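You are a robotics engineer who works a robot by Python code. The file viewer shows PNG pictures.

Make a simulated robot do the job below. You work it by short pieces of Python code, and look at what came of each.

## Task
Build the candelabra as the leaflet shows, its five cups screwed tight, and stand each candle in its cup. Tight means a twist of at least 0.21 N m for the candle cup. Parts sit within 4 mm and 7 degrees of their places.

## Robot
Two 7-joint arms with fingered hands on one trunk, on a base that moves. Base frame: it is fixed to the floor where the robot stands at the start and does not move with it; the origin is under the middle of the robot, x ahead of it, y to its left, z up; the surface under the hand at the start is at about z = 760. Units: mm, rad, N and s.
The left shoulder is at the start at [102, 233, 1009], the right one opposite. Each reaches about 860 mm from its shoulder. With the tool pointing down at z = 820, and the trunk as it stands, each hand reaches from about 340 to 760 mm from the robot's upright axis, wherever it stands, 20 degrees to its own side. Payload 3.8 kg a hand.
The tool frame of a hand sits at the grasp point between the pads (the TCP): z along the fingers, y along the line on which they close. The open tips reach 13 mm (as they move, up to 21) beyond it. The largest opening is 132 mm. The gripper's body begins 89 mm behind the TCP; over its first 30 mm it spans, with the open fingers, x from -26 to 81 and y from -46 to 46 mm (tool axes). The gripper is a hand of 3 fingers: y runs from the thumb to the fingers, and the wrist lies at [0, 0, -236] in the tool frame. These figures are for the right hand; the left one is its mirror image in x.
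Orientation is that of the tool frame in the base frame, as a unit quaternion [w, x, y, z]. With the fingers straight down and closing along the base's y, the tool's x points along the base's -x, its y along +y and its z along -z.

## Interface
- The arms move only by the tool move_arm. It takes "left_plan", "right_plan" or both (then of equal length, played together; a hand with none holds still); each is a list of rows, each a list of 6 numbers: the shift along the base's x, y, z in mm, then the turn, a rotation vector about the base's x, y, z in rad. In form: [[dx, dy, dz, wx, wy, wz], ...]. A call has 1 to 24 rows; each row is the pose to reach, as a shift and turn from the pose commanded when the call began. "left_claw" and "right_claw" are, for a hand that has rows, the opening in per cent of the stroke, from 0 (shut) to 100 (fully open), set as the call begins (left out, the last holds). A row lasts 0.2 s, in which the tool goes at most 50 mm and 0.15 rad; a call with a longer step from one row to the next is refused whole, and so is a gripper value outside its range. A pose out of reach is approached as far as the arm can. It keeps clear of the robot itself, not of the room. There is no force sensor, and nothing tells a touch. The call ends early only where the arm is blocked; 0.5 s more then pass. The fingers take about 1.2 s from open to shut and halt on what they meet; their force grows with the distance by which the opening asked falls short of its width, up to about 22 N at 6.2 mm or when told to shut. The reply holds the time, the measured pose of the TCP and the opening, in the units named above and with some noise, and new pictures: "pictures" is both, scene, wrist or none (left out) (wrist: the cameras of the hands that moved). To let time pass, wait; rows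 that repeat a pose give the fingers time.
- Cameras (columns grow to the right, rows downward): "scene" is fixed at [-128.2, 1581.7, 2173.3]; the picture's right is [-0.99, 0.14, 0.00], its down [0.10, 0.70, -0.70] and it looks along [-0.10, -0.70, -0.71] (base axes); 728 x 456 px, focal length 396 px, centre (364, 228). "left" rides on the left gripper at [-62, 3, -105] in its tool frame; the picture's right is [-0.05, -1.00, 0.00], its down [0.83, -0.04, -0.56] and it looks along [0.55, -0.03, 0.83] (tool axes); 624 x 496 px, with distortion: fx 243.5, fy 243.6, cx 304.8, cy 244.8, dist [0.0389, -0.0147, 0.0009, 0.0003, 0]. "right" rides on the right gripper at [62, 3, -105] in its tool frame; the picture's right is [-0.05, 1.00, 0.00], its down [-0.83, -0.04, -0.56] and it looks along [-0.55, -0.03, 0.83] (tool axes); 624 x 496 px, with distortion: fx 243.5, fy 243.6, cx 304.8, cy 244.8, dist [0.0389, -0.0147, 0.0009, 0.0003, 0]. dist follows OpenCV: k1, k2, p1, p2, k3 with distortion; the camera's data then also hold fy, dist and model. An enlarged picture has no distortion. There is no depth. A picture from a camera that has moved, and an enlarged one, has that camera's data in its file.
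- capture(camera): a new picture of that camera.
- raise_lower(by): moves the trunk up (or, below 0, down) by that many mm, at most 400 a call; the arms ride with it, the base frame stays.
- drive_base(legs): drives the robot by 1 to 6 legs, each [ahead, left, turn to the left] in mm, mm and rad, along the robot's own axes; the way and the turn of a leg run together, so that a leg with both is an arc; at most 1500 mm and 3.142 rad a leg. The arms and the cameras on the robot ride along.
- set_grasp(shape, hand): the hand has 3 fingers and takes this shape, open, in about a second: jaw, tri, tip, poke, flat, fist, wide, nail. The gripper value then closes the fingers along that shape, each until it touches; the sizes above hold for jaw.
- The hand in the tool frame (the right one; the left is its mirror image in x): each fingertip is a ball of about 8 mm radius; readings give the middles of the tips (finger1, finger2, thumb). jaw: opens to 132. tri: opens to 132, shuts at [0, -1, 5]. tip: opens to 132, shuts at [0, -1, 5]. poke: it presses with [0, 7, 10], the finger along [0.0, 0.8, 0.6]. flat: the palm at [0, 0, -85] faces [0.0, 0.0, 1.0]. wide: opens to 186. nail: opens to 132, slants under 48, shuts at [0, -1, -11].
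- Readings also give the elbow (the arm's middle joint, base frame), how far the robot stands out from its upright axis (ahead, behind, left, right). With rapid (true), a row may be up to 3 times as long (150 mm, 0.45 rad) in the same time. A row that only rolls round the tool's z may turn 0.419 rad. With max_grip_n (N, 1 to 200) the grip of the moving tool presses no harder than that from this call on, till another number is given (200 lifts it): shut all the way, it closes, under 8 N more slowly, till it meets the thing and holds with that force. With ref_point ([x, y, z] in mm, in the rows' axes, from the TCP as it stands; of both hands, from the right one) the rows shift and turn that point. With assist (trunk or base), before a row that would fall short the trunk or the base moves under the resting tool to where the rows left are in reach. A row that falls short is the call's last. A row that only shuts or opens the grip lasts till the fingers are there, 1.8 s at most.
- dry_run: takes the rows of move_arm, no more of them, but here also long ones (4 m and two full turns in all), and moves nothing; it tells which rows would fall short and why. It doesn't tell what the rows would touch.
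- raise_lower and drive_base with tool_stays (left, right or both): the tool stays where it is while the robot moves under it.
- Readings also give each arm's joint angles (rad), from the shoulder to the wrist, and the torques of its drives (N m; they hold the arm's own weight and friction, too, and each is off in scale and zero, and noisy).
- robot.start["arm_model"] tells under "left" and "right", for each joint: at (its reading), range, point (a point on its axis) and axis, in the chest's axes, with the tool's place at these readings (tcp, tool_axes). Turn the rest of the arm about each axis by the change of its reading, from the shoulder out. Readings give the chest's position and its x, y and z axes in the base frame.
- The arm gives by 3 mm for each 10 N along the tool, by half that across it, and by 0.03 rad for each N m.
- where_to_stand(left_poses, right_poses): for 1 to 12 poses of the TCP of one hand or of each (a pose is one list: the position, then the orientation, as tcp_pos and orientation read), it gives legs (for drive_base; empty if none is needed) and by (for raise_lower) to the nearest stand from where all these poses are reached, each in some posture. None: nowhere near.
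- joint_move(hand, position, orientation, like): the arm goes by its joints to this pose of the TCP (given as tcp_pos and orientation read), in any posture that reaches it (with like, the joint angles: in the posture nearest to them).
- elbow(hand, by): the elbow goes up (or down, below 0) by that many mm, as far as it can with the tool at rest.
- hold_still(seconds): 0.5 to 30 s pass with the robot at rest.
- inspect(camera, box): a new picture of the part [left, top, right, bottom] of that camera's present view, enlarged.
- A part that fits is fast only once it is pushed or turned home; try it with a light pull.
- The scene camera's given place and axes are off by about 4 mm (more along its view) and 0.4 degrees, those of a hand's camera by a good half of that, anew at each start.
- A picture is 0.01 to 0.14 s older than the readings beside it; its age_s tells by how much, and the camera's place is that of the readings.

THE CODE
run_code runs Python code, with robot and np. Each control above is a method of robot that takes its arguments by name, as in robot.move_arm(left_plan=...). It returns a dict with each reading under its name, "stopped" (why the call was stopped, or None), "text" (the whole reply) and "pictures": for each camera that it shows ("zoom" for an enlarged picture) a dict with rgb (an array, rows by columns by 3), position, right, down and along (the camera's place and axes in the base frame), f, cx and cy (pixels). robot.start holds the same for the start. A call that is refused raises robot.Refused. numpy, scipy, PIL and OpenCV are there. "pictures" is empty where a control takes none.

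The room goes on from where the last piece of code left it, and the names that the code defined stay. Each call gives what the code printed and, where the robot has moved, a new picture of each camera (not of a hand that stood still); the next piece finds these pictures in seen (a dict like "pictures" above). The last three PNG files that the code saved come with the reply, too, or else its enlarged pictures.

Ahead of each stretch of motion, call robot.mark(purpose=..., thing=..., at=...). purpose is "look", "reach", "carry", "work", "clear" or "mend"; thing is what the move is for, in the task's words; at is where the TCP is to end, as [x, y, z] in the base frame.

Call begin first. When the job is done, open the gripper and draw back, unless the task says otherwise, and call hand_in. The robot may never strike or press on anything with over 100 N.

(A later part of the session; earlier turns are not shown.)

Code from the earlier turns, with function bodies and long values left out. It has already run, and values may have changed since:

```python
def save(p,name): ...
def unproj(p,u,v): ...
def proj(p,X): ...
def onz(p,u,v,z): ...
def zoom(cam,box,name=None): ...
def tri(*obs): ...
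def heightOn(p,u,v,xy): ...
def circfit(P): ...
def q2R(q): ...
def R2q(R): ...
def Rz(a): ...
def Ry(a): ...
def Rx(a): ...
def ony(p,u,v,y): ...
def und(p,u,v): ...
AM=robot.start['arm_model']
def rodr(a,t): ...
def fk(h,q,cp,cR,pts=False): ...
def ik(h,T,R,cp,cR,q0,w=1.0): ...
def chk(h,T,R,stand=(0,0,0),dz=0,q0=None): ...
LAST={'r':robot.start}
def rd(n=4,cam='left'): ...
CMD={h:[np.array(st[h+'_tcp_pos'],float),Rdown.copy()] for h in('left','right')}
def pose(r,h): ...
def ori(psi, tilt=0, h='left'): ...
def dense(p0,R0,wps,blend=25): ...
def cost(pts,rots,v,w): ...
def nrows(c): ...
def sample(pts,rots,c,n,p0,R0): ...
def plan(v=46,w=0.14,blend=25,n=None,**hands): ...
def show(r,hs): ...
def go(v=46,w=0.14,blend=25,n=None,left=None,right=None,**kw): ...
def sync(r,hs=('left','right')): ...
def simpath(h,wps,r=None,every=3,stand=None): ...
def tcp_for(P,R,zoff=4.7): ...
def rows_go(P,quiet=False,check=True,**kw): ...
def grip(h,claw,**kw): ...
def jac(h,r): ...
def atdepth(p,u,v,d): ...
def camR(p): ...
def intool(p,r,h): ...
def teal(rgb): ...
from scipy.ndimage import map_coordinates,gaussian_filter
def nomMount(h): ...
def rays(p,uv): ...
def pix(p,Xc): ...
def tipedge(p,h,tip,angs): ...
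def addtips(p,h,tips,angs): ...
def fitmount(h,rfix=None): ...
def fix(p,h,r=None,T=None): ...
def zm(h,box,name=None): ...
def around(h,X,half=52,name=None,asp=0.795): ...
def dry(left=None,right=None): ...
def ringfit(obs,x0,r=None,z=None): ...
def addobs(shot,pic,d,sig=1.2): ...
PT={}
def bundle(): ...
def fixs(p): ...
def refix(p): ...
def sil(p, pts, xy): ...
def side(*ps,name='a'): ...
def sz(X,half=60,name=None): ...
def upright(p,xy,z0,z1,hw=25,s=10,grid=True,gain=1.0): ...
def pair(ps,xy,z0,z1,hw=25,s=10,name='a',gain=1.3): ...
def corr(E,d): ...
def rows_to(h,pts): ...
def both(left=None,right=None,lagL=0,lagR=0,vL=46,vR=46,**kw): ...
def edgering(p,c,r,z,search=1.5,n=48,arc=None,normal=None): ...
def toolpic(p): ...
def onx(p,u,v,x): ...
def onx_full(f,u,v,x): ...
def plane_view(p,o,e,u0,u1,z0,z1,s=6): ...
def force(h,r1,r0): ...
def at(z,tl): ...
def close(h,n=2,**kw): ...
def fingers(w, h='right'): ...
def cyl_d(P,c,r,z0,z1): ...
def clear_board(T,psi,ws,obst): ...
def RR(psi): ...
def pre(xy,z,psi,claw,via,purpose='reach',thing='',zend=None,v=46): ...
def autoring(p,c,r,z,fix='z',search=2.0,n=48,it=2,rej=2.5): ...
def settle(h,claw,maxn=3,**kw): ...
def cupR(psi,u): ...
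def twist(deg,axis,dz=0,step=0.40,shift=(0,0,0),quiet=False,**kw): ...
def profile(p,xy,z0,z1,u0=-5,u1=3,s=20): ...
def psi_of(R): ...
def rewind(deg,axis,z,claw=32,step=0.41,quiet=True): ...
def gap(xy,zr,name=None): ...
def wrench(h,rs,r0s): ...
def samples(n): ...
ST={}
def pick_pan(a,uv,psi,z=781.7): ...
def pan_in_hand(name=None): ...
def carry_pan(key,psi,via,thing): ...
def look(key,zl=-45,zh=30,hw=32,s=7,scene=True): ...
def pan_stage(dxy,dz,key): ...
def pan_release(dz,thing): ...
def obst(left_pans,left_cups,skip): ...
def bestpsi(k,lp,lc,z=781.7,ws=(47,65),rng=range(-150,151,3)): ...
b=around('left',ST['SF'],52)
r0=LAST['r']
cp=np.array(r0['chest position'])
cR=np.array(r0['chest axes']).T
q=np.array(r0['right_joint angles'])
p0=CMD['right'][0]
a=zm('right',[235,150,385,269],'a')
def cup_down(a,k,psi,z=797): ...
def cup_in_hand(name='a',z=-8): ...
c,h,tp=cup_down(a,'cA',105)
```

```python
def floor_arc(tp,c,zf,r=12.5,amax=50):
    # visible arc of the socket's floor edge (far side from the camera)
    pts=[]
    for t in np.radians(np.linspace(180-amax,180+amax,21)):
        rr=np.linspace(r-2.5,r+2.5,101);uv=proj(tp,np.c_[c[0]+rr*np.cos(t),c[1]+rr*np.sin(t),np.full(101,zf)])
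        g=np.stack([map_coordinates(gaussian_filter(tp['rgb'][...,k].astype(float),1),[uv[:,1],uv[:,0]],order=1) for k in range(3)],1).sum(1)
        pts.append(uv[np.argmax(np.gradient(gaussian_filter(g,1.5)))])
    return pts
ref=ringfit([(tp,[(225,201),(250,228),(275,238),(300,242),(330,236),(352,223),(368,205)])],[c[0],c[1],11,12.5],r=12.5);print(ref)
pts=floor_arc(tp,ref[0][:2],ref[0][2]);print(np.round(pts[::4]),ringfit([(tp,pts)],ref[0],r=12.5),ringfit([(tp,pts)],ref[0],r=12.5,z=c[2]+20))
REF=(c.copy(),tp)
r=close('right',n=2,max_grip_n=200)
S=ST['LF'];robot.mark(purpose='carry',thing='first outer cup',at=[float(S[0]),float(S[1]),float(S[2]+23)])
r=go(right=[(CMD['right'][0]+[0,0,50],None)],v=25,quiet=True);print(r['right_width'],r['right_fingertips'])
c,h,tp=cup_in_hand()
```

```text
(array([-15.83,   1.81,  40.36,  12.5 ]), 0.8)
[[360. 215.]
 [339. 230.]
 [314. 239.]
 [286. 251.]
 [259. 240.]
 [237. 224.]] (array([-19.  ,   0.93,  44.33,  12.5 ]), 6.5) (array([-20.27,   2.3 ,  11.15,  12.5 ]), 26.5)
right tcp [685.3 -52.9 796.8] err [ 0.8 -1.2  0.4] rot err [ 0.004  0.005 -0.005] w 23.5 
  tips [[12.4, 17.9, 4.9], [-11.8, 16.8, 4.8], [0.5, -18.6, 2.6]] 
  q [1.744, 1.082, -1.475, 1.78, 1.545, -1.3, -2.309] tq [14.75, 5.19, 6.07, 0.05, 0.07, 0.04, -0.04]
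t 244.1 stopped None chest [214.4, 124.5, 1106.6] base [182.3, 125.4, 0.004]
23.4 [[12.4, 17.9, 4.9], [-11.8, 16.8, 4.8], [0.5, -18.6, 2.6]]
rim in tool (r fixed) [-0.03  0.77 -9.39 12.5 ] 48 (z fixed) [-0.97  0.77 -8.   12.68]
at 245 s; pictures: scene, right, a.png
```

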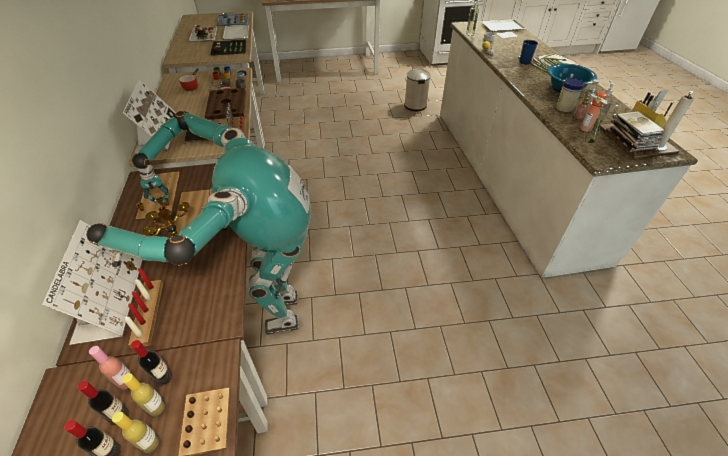

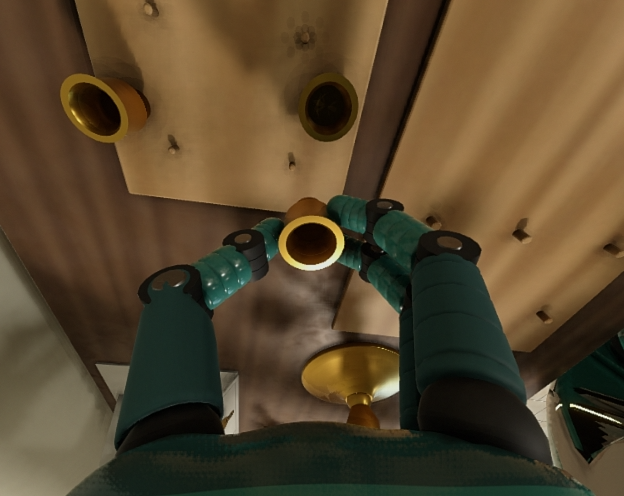

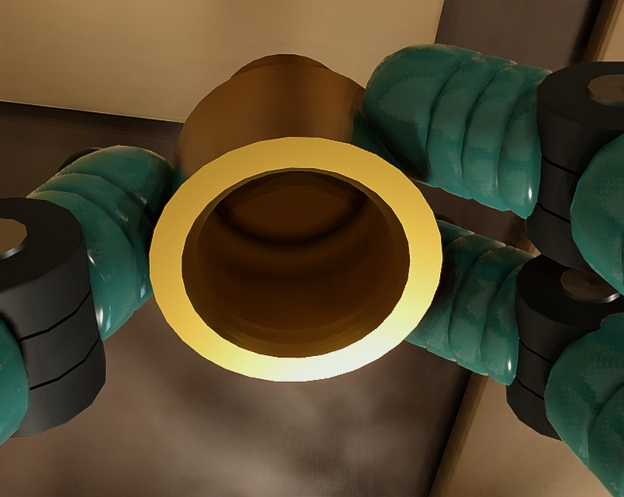

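```python
def arcfit(tp,c,r,z,a0,a1,search=1.5,n=15):
    img=gaussian_filter(tp['rgb'].astype(float),(1,1,0));x=np.array([c[0],c[1],z,r],float)
    for it in range(2):
        pts=[]
        for t in np.radians(np.linspace(a0,a1,n)):
            s=np.linspace(r-search,r+search,61);uv=proj(tp,np.c_[x[0]+s*np.cos(t),x[1]+s*np.sin(t),np.full(61,z)])
            v=np.stack([map_coordinates(img[...,k],[uv[:,1],uv[:,0]],order=1) for k in range(3)],1)
            g=np.linalg.norm(np.gradient(v,axis=0),axis=1);pts.append(uv[np.argmax(g[2:-2])+2])
        x,e=ringfit([(tp,pts)],x,r=r,z=z);search=0.6
    return x,e,np.array(pts)
def draw(p,rings,name='a'):
    im=p['rgb'].copy();t=np.linspace(0,2*np.pi,60)
    for x in rings:
        for u,v in proj(p,np.c_[x[0]+x[3]*np.cos(t),x[1]+x[3]*np.sin(t),np.full(60,x[2])]):
            if 0<=v<im.shape[0] and 0<=u<im.shape[1]: im[int(round(v))%im.shape[0],int(round(u))%im.shape[1]]=(0,255,255)
    return im
h=zm('right',[270,190,340,246]);tp2=toolpic(h)
f1=arcfit(tp2,[0,0],9.3,c[2]+37,-35,35);print(f1[:2])
f0=arcfit(REF[1],[0,1],9.3,REF[0][2]+37,-25,25);print(f0[:2])
print('true up in tool before closing',-(RR(105).T@np.array([0,0,1.])), h['Rt'].T@[0,0,-1])
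save(np.hstack([draw(tp2,[f1[0],c]),draw(REF[1],[f0[0],REF[0]])[:tp2['rgb'].shape[0]]]) if tp2['rgb'].shape[0]<=REF[1]['rgb'].shape[0] else draw(tp2,[f1[0],c]),'a.png')
```

```text
(array([ 0.24,  0.05, 27.61,  9.3 ]), 0.8)
(array([-1.06,  1.18, 28.15,  9.3 ]), 1.8)
true up in tool before closing [-0. -0.  1.] [ 0.00534148 -0.00227858  0.99998314]
at 245 s; pictures: a.png
```

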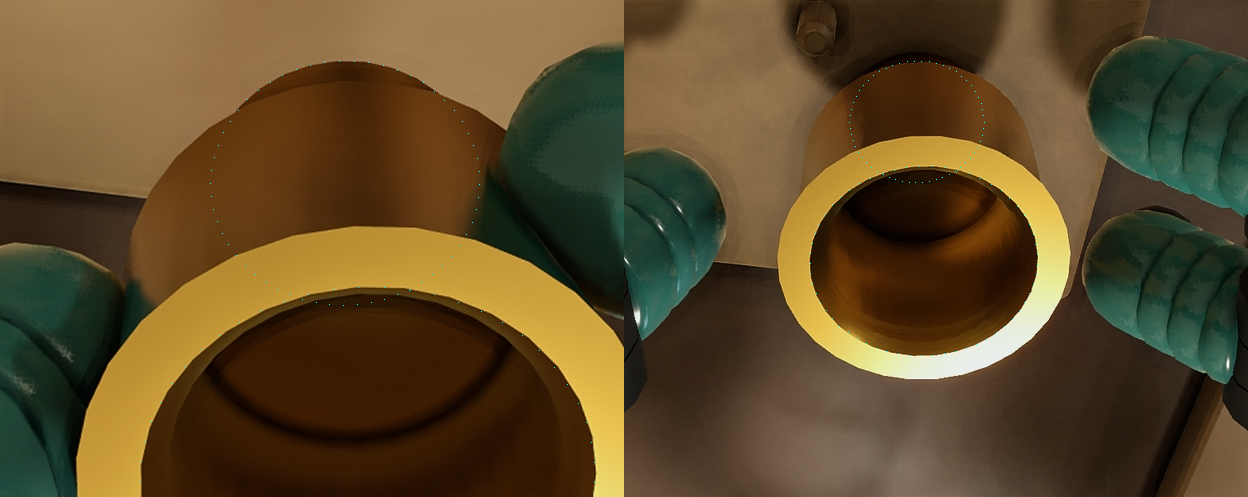

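```python
CUP={'rim':c[:3].copy(),'foot':f1[0][:3].copy()}
def cup_pose(key,psi,h):
    u=CUP['foot']-CUP['rim'];R=cupR(psi,u);return ST[key]+[0,0,h]-R@CUP['foot'],R
def cup_look(key,name='a'):
    S=ST[key];a=zm('right',[255,160,359,243]);b=around('left',S+[0,0,8],42)
    E=pair([a,b],S[:2],S[2]-30,S[2]+28,24,10,name);return E,a,b
G,R=cup_pose('LF',153,9)
r=go(right=[([678,20,965],RR(125)),(G+[2,-14,24],R),(G,R)],v=40)
E,a,b=cup_look('LF')
```

```text
right tcp [655.8 136.3 952. ] err [-0.6 -0.1  0.4] rot err [ 0.001  0.006 -0.001] w 23.2 
  tips [[12.4, 17.9, 4.9], [-11.8, 16.8, 4.8], [0.5, -18.6, 2.6]] 
  q [2.087, 0.67, -1.321, 1.593, 1.772, -1.607, -2.857] tq [16.56, 4.38, 6.31, -1.38, 0.14, -0.04, -0.08]
t 247.4 stopped None chest [215.0, 126.5, 1105.2] base [182.4, 125.4, 0.004]
centres at px [240, 721] right dirs [[0.43, 0.9], [-1.0, -0.09]]
at 247 s; pictures: scene, right, a.png
```

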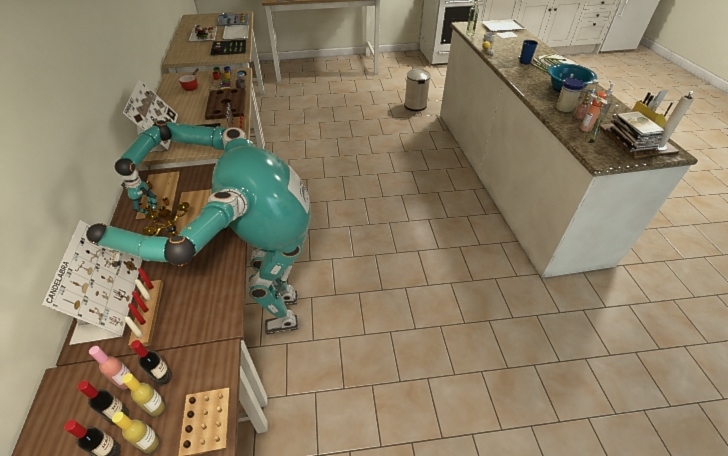

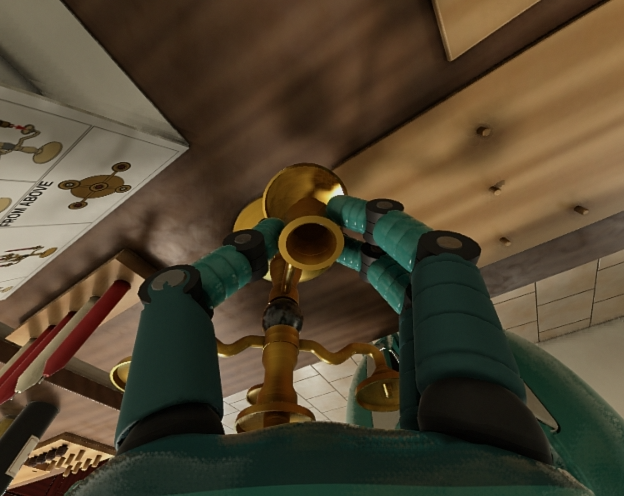

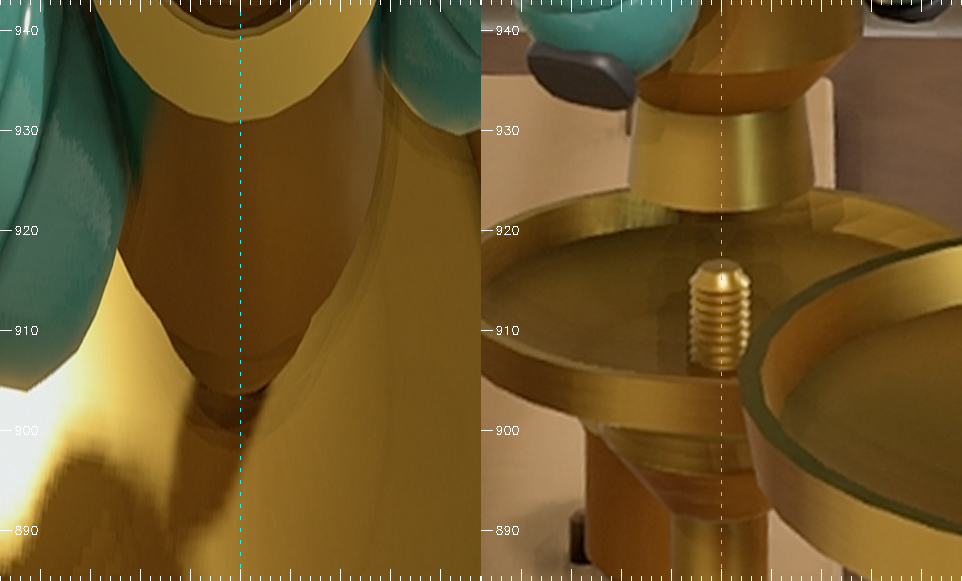

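```python
a=zm('right',[255,150,359,233]);S=ST['LF']
zr=S[2]-12+11.3
def rimarc(a,S,zr,a0,a1,r=28):
    return arcfit(a,S[:2],r,zr,a0,a1,search=1.6,n=25)
d=a['position'][:2]-S[:2];an=np.degrees(np.arctan2(d[1],d[0]))
x,e,pts=rimarc(a,S,zr,an-60,an+60);print('rim',x,e)
x2,e2,pts=rimarc(a,S,zr,an-60,an+60,r=26);print('rim in',x2,e2)
ft=a['T']+a['Rt']@CUP['foot'];print('foot',ft)
im=upright(a,S[:2],893,912,10,30,gain=2.0)[0][:497]
save(np.hstack([draw(a,[x,x2,[*ft,9.3]]),im]),'a.png')
```

```text
rim [655.44 135.56 914.3   28.  ] 6.2
rim in [656.35 136.22 914.3   26.  ] 7.2
foot [655.64353026 135.49222495 924.47501379]
at 247 s; pictures: a.png
```

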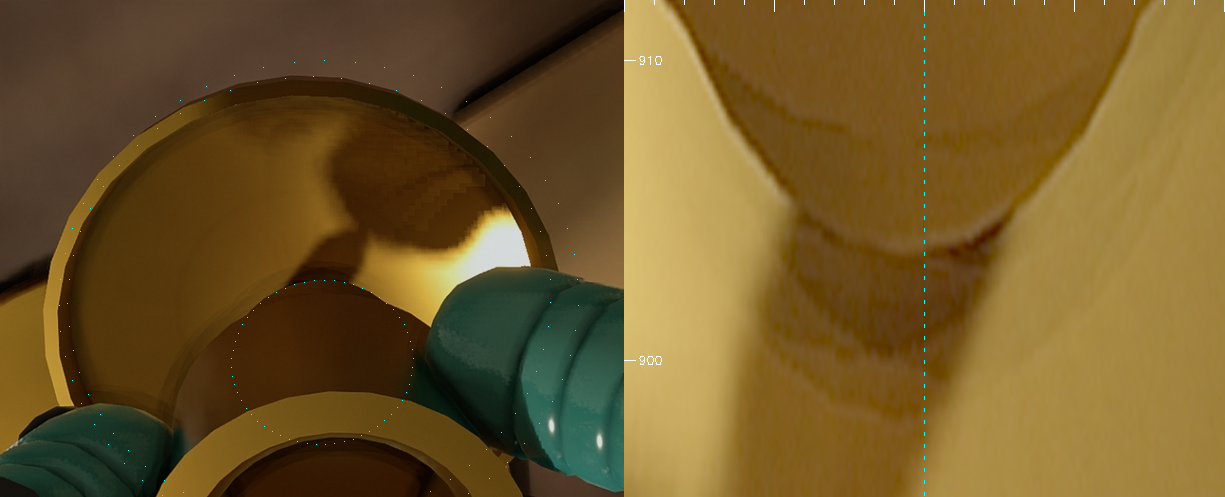

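```python
x,e=ringfit([(a,[(44,320),(49,270),(70,210),(103,165),(200,97),(300,79),(400,93),(500,158),(535,207),(555,262)])],[*S[:2],914,28],r=28);print(x,e)
a2=zm('right',[240,155,372,290]);
for r_ in (28,26.2):
    pts=np.vstack([arcfit(a2,x[:2],r_,x[2],an+a0,an+a1,search=0.7,n=n)[2] for a0,a1,n in ((-95,-30,12),(30,60,6),(160,200,6))])
    print(r_,ringfit([(a2,pts)],x,r=r_),ringfit([(a2,pts)],x))
save(draw(a2,[x]),'a.png');print(an)
```

```text
[655.01 137.8  914.67  28.  ] 1.9
28 (array([654.55, 137.84, 913.1 ,  28.  ]), 5.6) (array([684.99, 122.66, 984.42,  14.39]), 5.6)
26.2 (array([654.91, 138.12, 914.22,  26.2 ]), 4.0) (array([639.3 , 146.02, 877.72,  32.77]), 4.0)
-25.66581117857368
at 247 s; pictures: a.png
```

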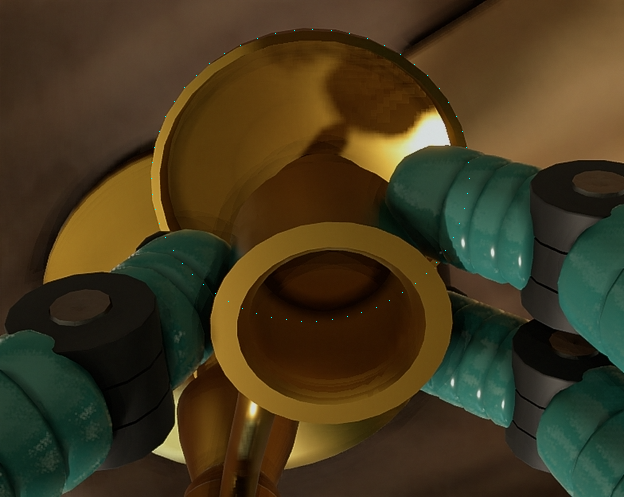

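```python
def cup_lower(key,dxy,dz,fr=(0.1,0.4,0.7,1.0)):
    tq=LAST['r'];p0=CMD['right'][0]+[*dxy,0]
    r=rows_go(rows_to('right',[p0-[0,0,dz*f] for f in fr]))
    print('force',force('right',r,tq))
    cc,h,tp=cup_in_hand(None);print('foot',h['T']+h['Rt']@CUP['foot'])
    return cup_look(key)
ST['LF'][:]=[655.6,137.6,915.3]
E,a,b=cup_lower('LF',[-0.05,2.1],12.5)
```

```text
right tcp [656.8 138.2 938.3] err [ 0.4 -0.3 -0.8] rot err [ 0.001  0.006 -0.003] w 23.2 
  tips [[12.4, 17.9, 4.9], [-11.8, 16.8, 4.8], [0.5, -18.6, 2.6]] 
  q [2.093, 0.667, -1.356, 1.597, 1.773, -1.573, -2.855] tq [16.78, 4.39, 5.95, -1.27, 0.09, -0.01, 0.0]
t 248.4 stopped None chest [215.3, 124.6, 1103.0] base [182.3, 125.4, 0.004]
force [ 0.2  0.1 -0.2]
rim in tool (r fixed) [-0.67  0.64 -8.7  12.5 ] 42 (z fixed) [-1.14  0.64 -8.   12.58]
foot [655.98152921 137.51654582 911.56507582]
centres at px [240, 721] right dirs [[0.43, 0.9], [-1.0, -0.09]]
at 248 s; pictures: scene, right, a.png
```

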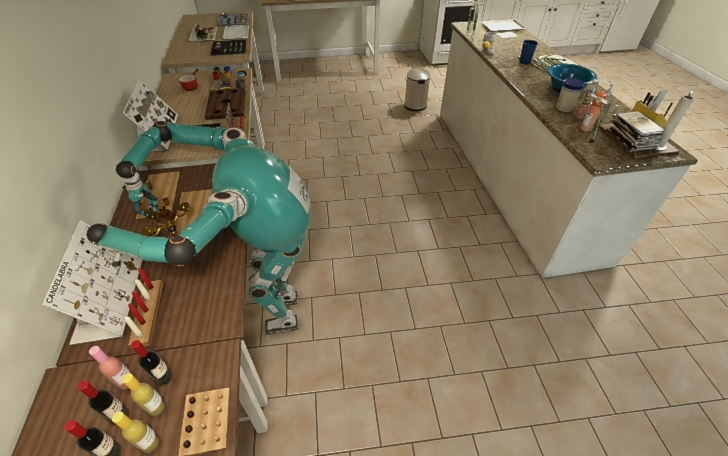

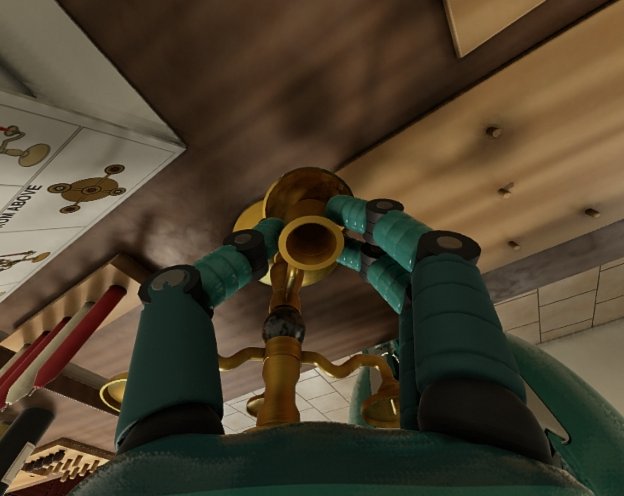

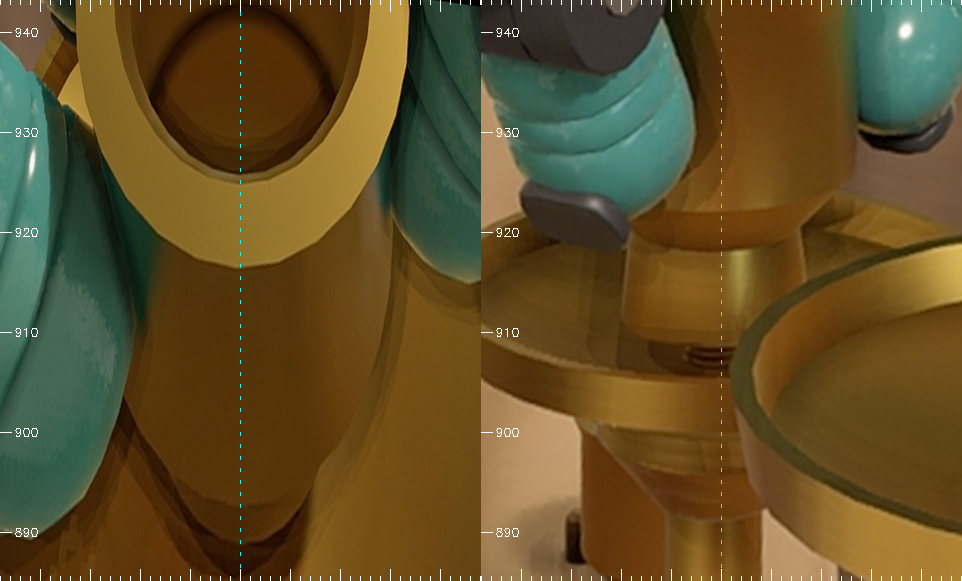

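```python
AX=np.array([656.0,137.6])
robot.mark(purpose='work',thing='first outer cup',at=[656.0,137.6,933.0])
tq=LAST['r'];r=go(right=[(CMD['right'][0]-[0,0,2.7],None)],v=4,quiet=True);print(force('right',r,tq),r['right_tcp_pos'])
print('cmd foot',CMD['right'][0]+CMD['right'][1]@CUP['foot'])
def cupz(key,name='b',hw=26):
    S=ST[key];b=around('left',S+[0,0,10],42)
    im=upright(b,S[:2],S[2]-25,S[2]+40,hw,9,gain=1.3)[0];save(im,name+'.png');return b
b0=cupz('LF')
ax=(CMD['right'][0]+CMD['right'][1]@CUP['foot'])[:2]
r=twist(-330,ax,dz=-0.9)
cc,h,tp=cup_in_hand(None);b1=cupz('LF')
save(np.hstack([upright(x,ST['LF'][:2],890,955,26,9,gain=1.3)[0] for x in (b0,b1)]),'b.png')
```

```text
[ 0.4 -1.4 -1.8] [657.0, 138.2, 937.1]
cmd foot [656.15 138.   908.8 ]
right tcp [656.6 137.6 936.4] err [ 0.5 -1.   0.9] rot err [ 0.004 -0.001 -0.004] w 22.9 
  tips [[12.2, 17.1, 4.7], [-11.8, 16.8, 4.8], [0.5, -18.6, 2.6]] 
  q [2.447, 0.642, -1.881, 1.607, 2.117, -1.19, 2.777] tq [14.83, 3.98, 3.5, -2.99, 0.08, 0.03, 0.05]
t 252.3 stopped None chest [213.3, 125.0, 1107.4] base [182.4, 125.4, 0.004]
rim in tool (r fixed) [-3.27  1.15 -4.8  12.5 ] 31 (z fixed) [-1.62  0.36 -8.   12.53]
at 252 s; pictures: scene, right, b.png
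```

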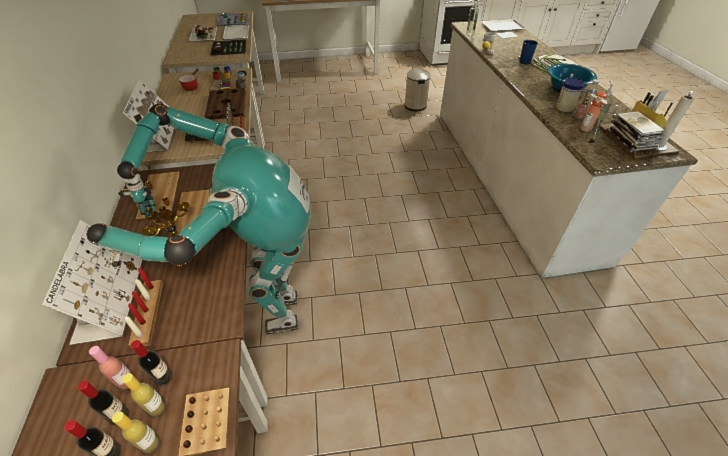

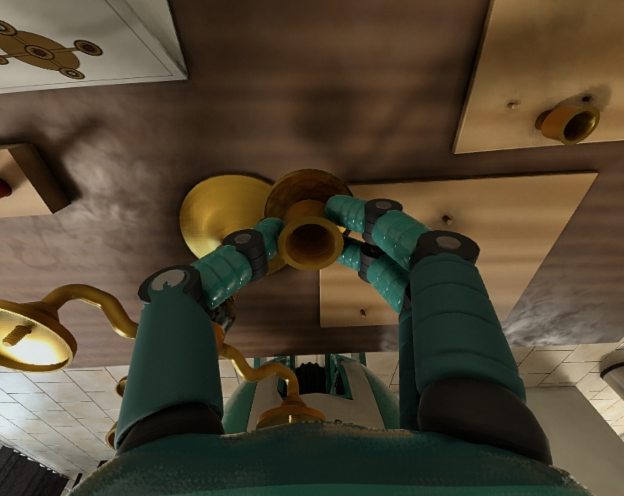

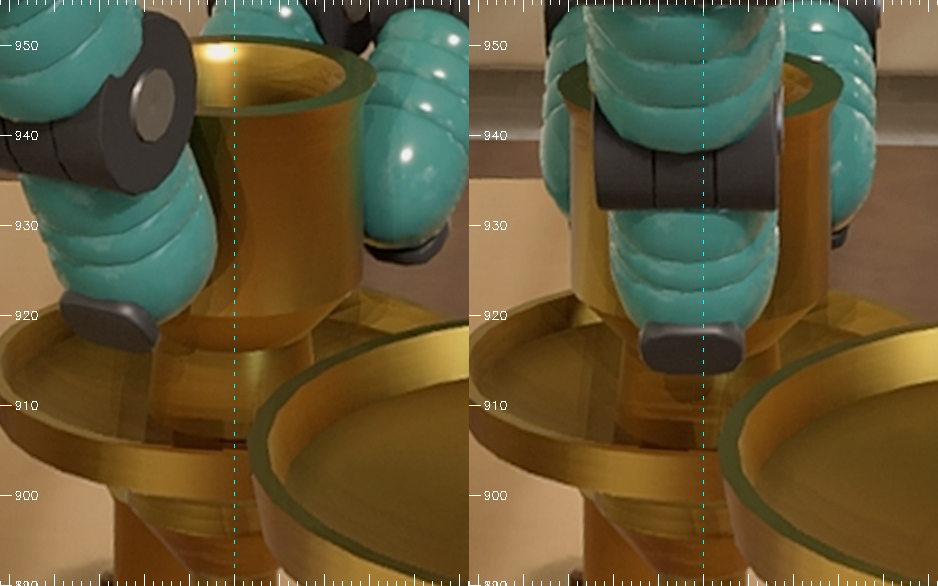

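```python
def rim_base(xy,z,name=None,search=2.0):
    h=zm('right',[245,185,385,296],name)
    x1,n1=autoring(h,xy,12.5,z,search=search);x2,n2=autoring(h,x1[:2],16,z,search=1.2)
    tp=toolpic(h);ct=h['Rt'].T@(np.r_[x1[:2],z]-h['T'])
    print('rim base',x1,n1,x2,n2,'in tool',ct.round(2));return x1,ct,h
r=grip('right',32);x_a,ct,h=rim_base(AX,945.2)
r=rewind(330,AX,935.8,quiet=False);x_b,ct,h=rim_base(AX,945.2,'a');b2=cupz('LF')
```

```text
right tcp [654.9 138.  934.5] err [-1.2 -0.6 -1. ] rot err [ 0.002 -0.001  0.002] w 43.8 
  tips [[11.9, 29.0, 5.1], [-12.3, 28.8, 5.5], [0.4, -30.2, 2.5]] 
  q [2.445, 0.642, -1.881, 1.609, 2.115, -1.19, 2.772] tq [16.19, 5.64, 4.99, -2.9, 0.07, -0.05, -0.08]
t 253.5 stopped None chest [213.3, 125.1, 1107.3] base [182.3, 125.4, 0.004]
rim base [655.05 137.66 945.2   11.71] 28 [654.37 138.32 945.2   16.12] 46 in tool [  0.2    0.89 -10.5 ]
right tcp [656.9 139.  935.3] err [ 0.1 -0.1 -0.5] rot err [-0.002  0.007  0.001] w 43.8 
  tips [[11.9, 29.0, 5.1], [-12.3, 28.8, 5.5], [0.4, -30.2, 2.5]] 
  q [2.065, 0.67, -1.337, 1.618, 1.74, -1.566, -2.843] tq [16.45, 4.07, 6.26, -1.23, -0.07, 0.09, -0.01]
t 257.0 stopped None chest [214.7, 123.5, 1105.0] base [182.3, 125.4, 0.004]
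rim base [656.16 139.   945.2   12.58] 44 [656.2  138.98 945.2   16.16] 46 in tool [ -0.78   0.39 -10.22]
at 257 s; pictures: scene, right, a.png, b.png
```

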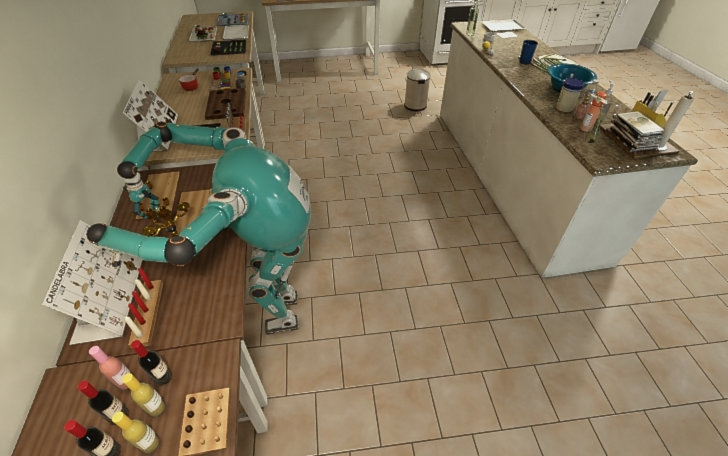

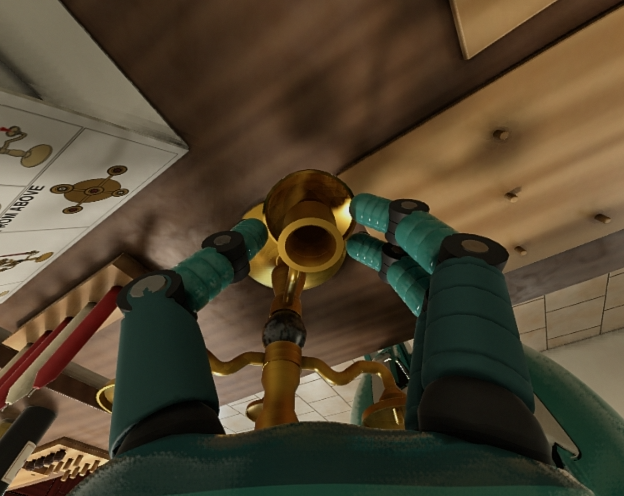

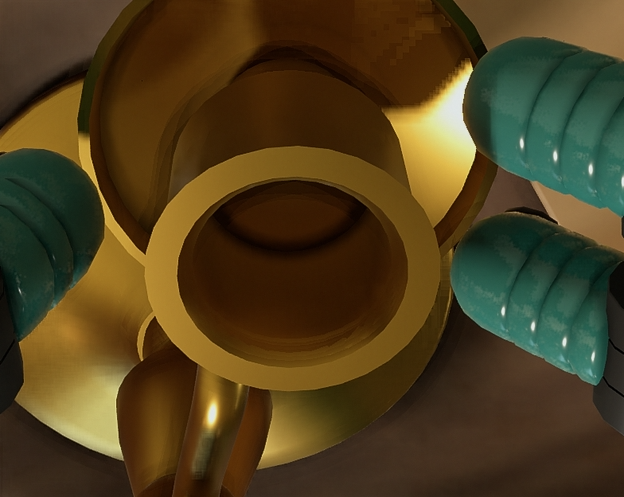

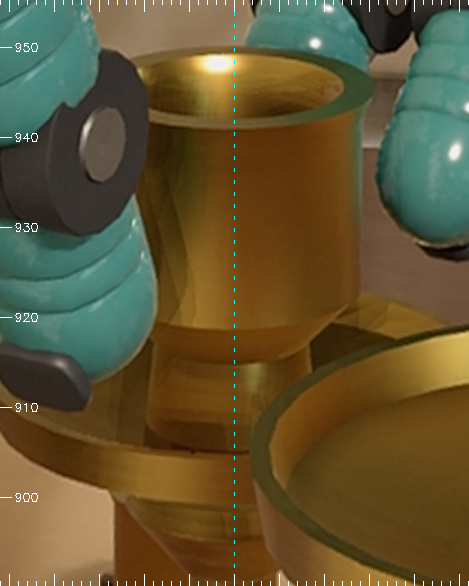

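```python
NEU=np.array([0,1.3,0]);AX=np.array([655.8,138.3])
def q7(n=0):
    v=[LAST['r']['right_joint torques'][6]]
    for i in range(n):
        x=robot.move_arm(right_plan=[[0,0,0,0,0,0]]) if False else robot.hold_still(seconds=0.5);LAST['r']=x;v.append(x['right_joint torques'][6])
    return v
def stroke(deg,axis,off=(0,0)):
    close('right',n=1)
    p0,R0=CMD['right'];tgt=np.r_[axis,0]-R0@(NEU+[off[0],off[1],0]);sh=np.r_[(tgt-p0)[:2],0]
    r=twist(deg,axis,dz=deg/360,shift=sh);return r
r=stroke(-330,AX)
r=grip('right',32);r=rewind(330,AX,935.2);rim_base(AX,944.3);b3=cupz('LF')
r=stroke(-330,AX);print('q7 torque',r['right_joint torques'][6])
b4=cupz('LF')
save(np.hstack([upright(x,ST['LF'][:2],890,955,26,9,gain=1.3)[0] for x in (b2,b3,b4)]),'b.png')
```

```text
right tcp [656.8 139.  934.9] err [ 0.  -0.1 -0.9] rot err [-0.002  0.007 -0.003] w 23.5 
  tips [[11.7, 18.1, 4.2], [-12.1, 17.2, 4.5], [0.0, -19.7, 3.2]] 
  q [2.065, 0.67, -1.339, 1.62, 1.738, -1.566, -2.84] tq [17.38, 4.36, 6.41, -1.78, -0.08, 0.01, -0.01]
t 258.5 stopped None chest [214.8, 123.5, 1104.9] base [182.3, 125.4, 0.004]
right tcp [656.7 138.3 934. ] err [ 1.  -1.3 -0.9] rot err [-0.004 -0.    -0.   ] w 21.8 
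  tips [[12.3, 17.2, 3.9], [-12.1, 17.2, 4.5], [-0.5, -19.2, 3.5]] 
  q [2.447, 0.651, -1.883, 1.621, 2.112, -1.171, 2.777] tq [16.91, 5.4, 4.97, -3.02, 0.22, -0.05, -0.05]
t 262.4 stopped None chest [213.6, 125.7, 1106.0] base [182.3, 125.4, 0.004]
right tcp [656.6 138.4 934.4] err [ 0.9 -1.2 -0.5] rot err [-0.004 -0.    -0.   ] w 42.3 
  tips [[12.0, 28.6, 4.7], [-12.5, 28.9, 4.9], [-0.5, -29.9, 3.6]] 
  q [2.447, 0.651, -1.881, 1.621, 2.112, -1.173, 2.777] tq [15.89, 4.71, 4.76, -3.02, 0.03, 0.1, 0.02]
t 264.2 stopped None chest [213.4, 125.7, 1106.0] base [182.3, 125.4, 0.004]
rim base [654.7  138.54 944.3   12.68] 42 [654.75 138.49 944.3   16.31] 46 in tool [-1.28  1.13 -9.26]
right tcp [656.2 137.9 934.8] err [-0.2 -1.6 -0.4] rot err [-0.003  0.005 -0.005] w 20.8 
  tips [[12.1, 16.4, 5.8], [-11.9, 16.9, 4.9], [0.6, -18.9, 3.8]] 
  q [2.063, 0.667, -1.346, 1.614, 1.738, -1.56, -2.838] tq [17.19, 4.45, 6.78, -1.22, 0.03, -0.07, -0.07]
t 269.5 stopped None chest [213.6, 125.7, 1105.7] base [182.3, 125.4, 0.004]
right tcp [656.1 138.1 932.3] err [ 0.4 -1.5 -2. ] rot err [-0.006  0.002  0.002] w 20.3 
  tips [[12.1, 16.4, 5.8], [-11.9, 16.9, 4.9], [0.6, -18.9, 3.8]] 
  q [2.447, 0.654, -1.876, 1.623, 2.107, -1.178, 2.779] tq [16.8, 5.36, 5.58, -2.81, 0.14, -0.09, -0.07]
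t 273.4 stopped None chest [215.0, 124.5, 1105.5] base [182.3, 125.4, 0.004]
q7 torque -0.07
at 273 s; pictures: scene, right, b.png
```

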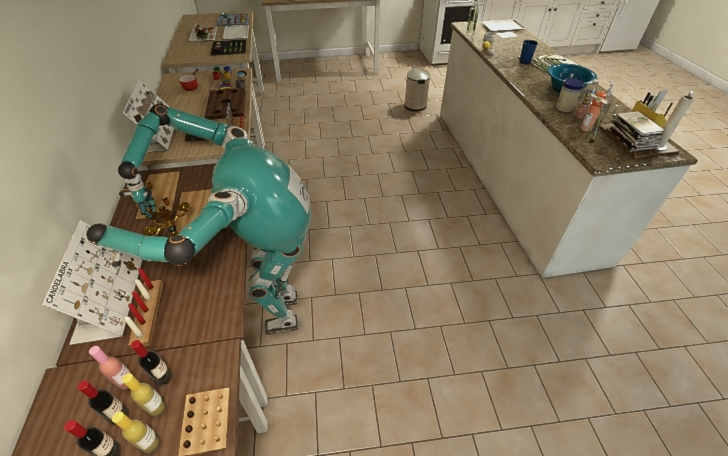

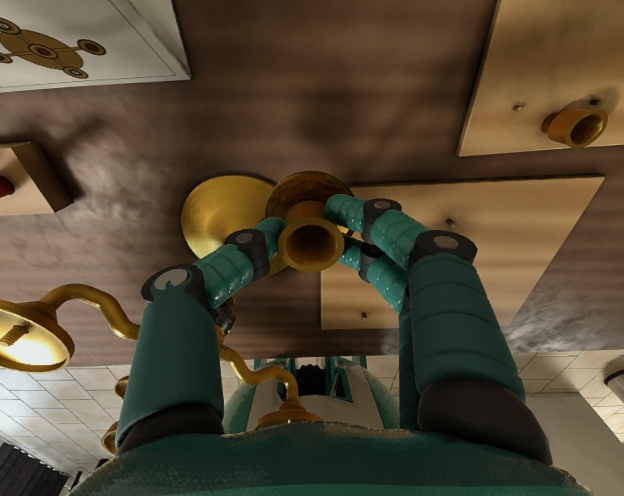

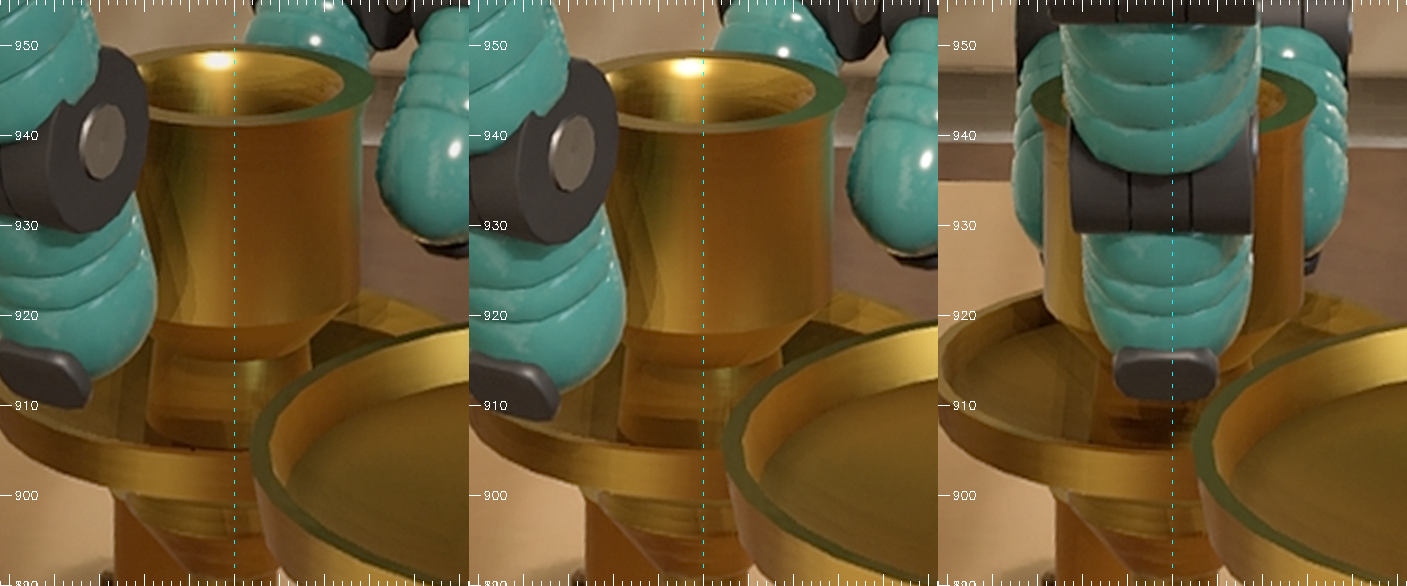

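```python
AX=np.array([655.6,138.2])
r=grip('right',32);r=rewind(330,AX,934.3);x_,ct,h=rim_base(AX,943.4)
r=stroke(-200,AX,off=(0.7,0));v=q7(3);print('q7',v,np.mean(v))
cc,h,tp=cup_in_hand('a')
```

```text
right tcp [656.3 138.1 932.8] err [ 0.6 -1.5 -1.5] rot err [-0.004  0.002  0.002] w 42.5 
  tips [[12.8, 29.0, 4.5], [-11.9, 28.8, 4.6], [-0.2, -30.0, 4.2]] 
  q [2.445, 0.654, -1.874, 1.621, 2.107, -1.178, 2.779] tq [15.48, 4.47, 4.5, -2.42, 0.04, 0.1, -0.01]
t 275.3 stopped None chest [214.8, 124.5, 1105.5] base [182.3, 125.4, 0.004]
rim base [655.35 138.67 943.4   12.65] 42 [655.4  138.66 943.4   16.24] 47 in tool [-0.52  0.65 -8.87]
right tcp [657.1 138.8 934.9] err [ 0.9 -0.6  0.6] rot err [0.001 0.006 0.001] w 22.1 
  tips [[12.3, 17.5, 4.3], [-11.4, 18.1, 5.0], [0.1, -19.5, 3.6]] 
  q [2.058, 0.67, -1.332, 1.621, 1.733, -1.567, -2.84] tq [16.83, 4.68, 6.22, -1.23, -0.04, 0.0, 0.01]
t 280.1 stopped None chest [215.1, 124.5, 1105.0] base [182.3, 125.4, 0.004]
right tcp [655.  136.5 933.5] err [-0.1 -0.3 -0.2] rot err [0.    0.    0.008] w 20.8 
  tips [[11.6, 15.5, 4.9], [-11.4, 18.1, 5.0], [-0.2, -19.7, 4.0]] 
  q [2.234, 0.698, -1.58, 1.641, 1.885, -1.379, 0.606] tq [17.04, 6.09, 5.77, -3.8, -0.56, 0.26, 0.52]
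t 282.4 stopped None chest [214.6, 124.5, 1105.4] base [182.3, 125.5, 0.005]
q7 [0.52, 0.45, 0.46, 0.49] 0.48
rim in tool (r fixed) [  5.98   1.99 -17.06  12.5 ] 19 (z fixed) [ 5.14  1.66 -8.   12.36]
at 284 s; pictures: scene, right, a.png
```

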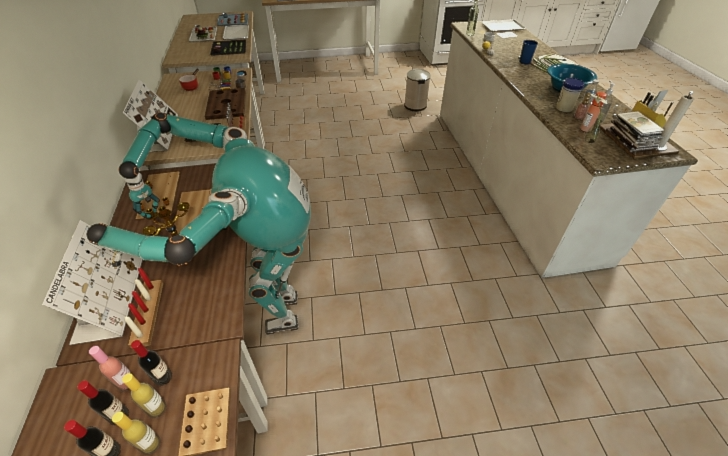

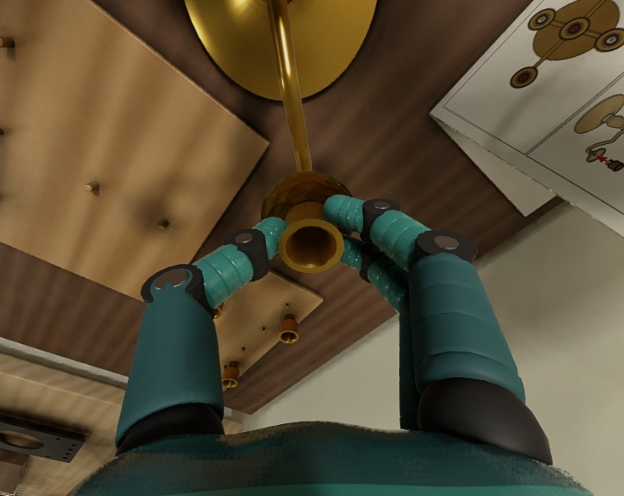

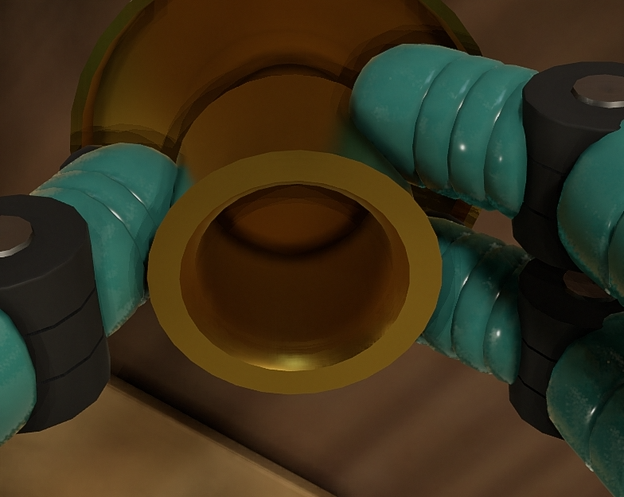

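```python
robot.mark(purpose='clear',thing='first outer cup',at=[655.0,137.0,975.0])
r=grip('right',33);x_,ct,h=rim_base(AX,943.2,'a');b5=cupz('LF')
def studs(keys,name='c'):
    ims=[]
    for k in keys:
        S=ST[k];b=around('left',S+[0,0,3],40);im,e=upright(b,S[:2],S[2]-28,S[2]+12,16,10,gain=1.3);ims.append(im);print(k,e.round(2))
    save(np.hstack(ims),name+'.png')
studs(['SN','SF','LN'])
```

```text
right tcp [655.5 136.6 934.2] err [ 0.4 -0.2  0.5] rot err [-0.001 -0.002 -0.003] w 43.7 
  tips [[12.2, 29.9, 4.7], [-11.8, 29.6, 5.1], [0.2, -30.6, 3.8]] 
  q [2.234, 0.698, -1.581, 1.637, 1.885, -1.379, 0.613] tq [16.19, 4.44, 5.4, -1.8, 0.11, 0.0, -0.07]
t 285.0 stopped None chest [214.9, 124.5, 1105.4] base [182.3, 125.4, 0.004]
rim base [656.27 138.72 943.2   13.02] 23 [656.09 138.82 943.2   15.98] 25 in tool [ 1.26  2.79 -8.99]
SN [-0.96  0.29]
SF [-1.    0.02]
LN [-0.84  0.55]
at 285 s; pictures: scene, right, a.png, b.png, c.png
```

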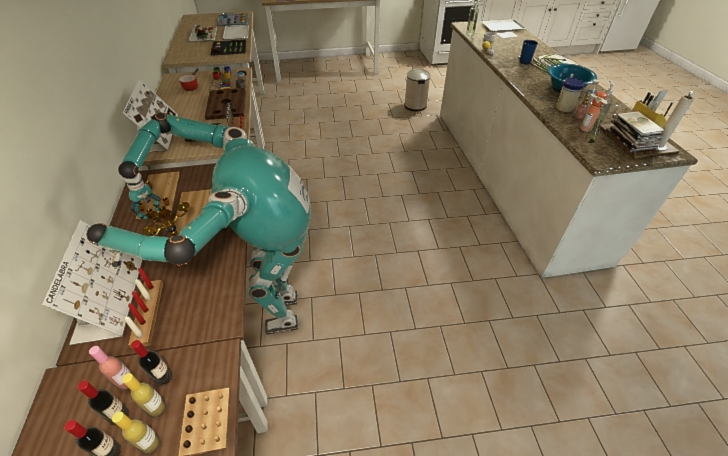

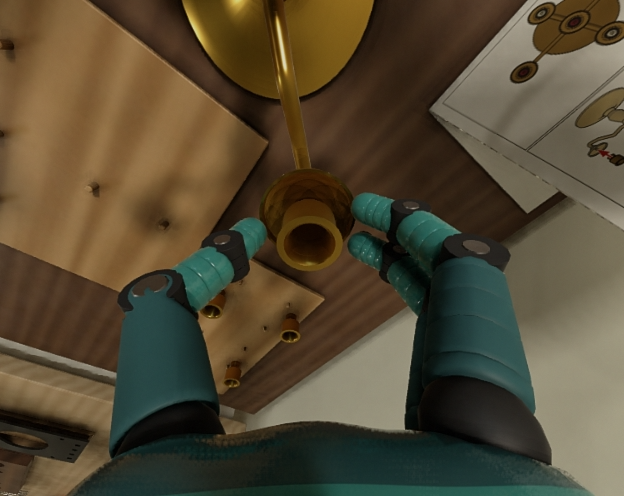

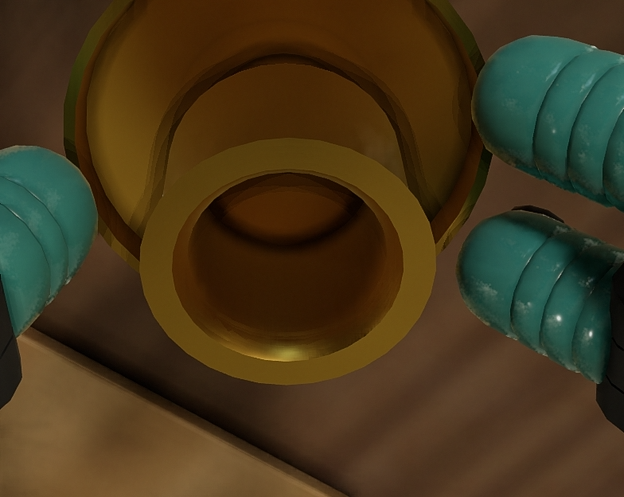

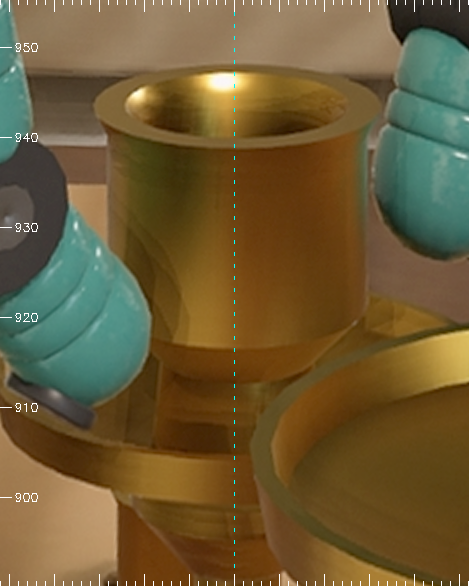

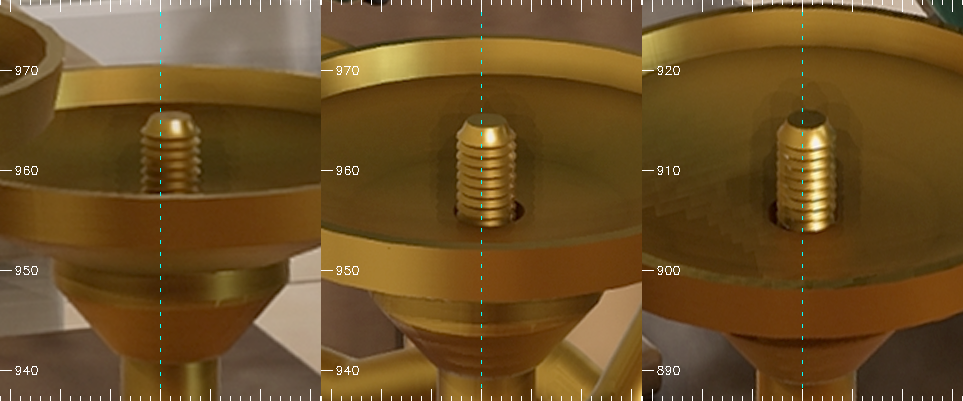

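```python
CUPS={'LF':np.array([655.3,138.2,943.3])}
for k,e,d in (('SN',[-0.96,0.29],1.0),('SF',[-1,0.02],0.5),('LN',[-0.84,0.55],0.4)): ST[k][:2]+=np.array(e)*d*0.7
print([(ps,round(float(clear_board(np.r_[PT['cB'][:2],797],ps,(27,44),obst([],['cB','cD','cE'],'cB'))),1)) for ps in range(60,131,10)])
p0=CMD['right'][0]
r=go(right=[(p0+[0,0,24],None)],v=30,quiet=True)
r=pre(PT['cB'],835,100,33,[(p0+[2,-6,42],RR(-40)),([672,30,960],RR(20))],thing='second outer cup',zend=797)
a=zm('right',[235,150,385,269],'b')
c,h,tp=cup_down(a,'cB',100);show(LAST['r'],['right'])
```

```text
[(60, 11.6), (70, 15.6), (80, 19.2), (90, 22.6), (100, 26.0), (110, 26.5), (120, 21.8), (130, 17.2)]
right tcp [ 684.6 -106.1  834.7] err [-0.   1.4 -0.3] rot err [ 0.001  0.004 -0.003] w 43.7 
  tips [[12.2, 29.9, 4.7], [-11.8, 29.6, 5.1], [0.2, -30.6, 3.8]] 
  q [1.794, 1.25, -1.471, 1.826, 1.628, -1.33, -2.347] tq [14.33, 4.86, 5.86, -0.29, -0.08, 0.05, 0.03]
t 290.3 stopped None chest [215.2, 124.7, 1105.1] base [182.3, 125.4, 0.004]
cup [ 684.9  -106.57  805.     12.47]
rim in tool (r fixed) [ 0.1  1.5 -8.7 12.5] 47 (z fixed) [-0.37  1.51 -8.   12.59]
right tcp [ 686.2 -105.9  795.6] err [-0.6  0.6 -1.7] rot err [ 0.001  0.004 -0.003] w 43.7 
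  tips [[12.2, 29.9, 4.7], [-11.8, 29.6, 5.1], [0.2, -30.6, 3.8]] 
  q [1.758, 1.211, -1.52, 1.794, 1.581, -1.258, -2.342] tq [13.94, 5.3, 5.79, 0.14, 0.0, 0.04, -0.01]
t 291.4 stopped None chest [215.7, 125.1, 1103.8] base [182.3, 125.4, 0.004]
at 291 s; pictures: scene, right, b.png, a.png
```

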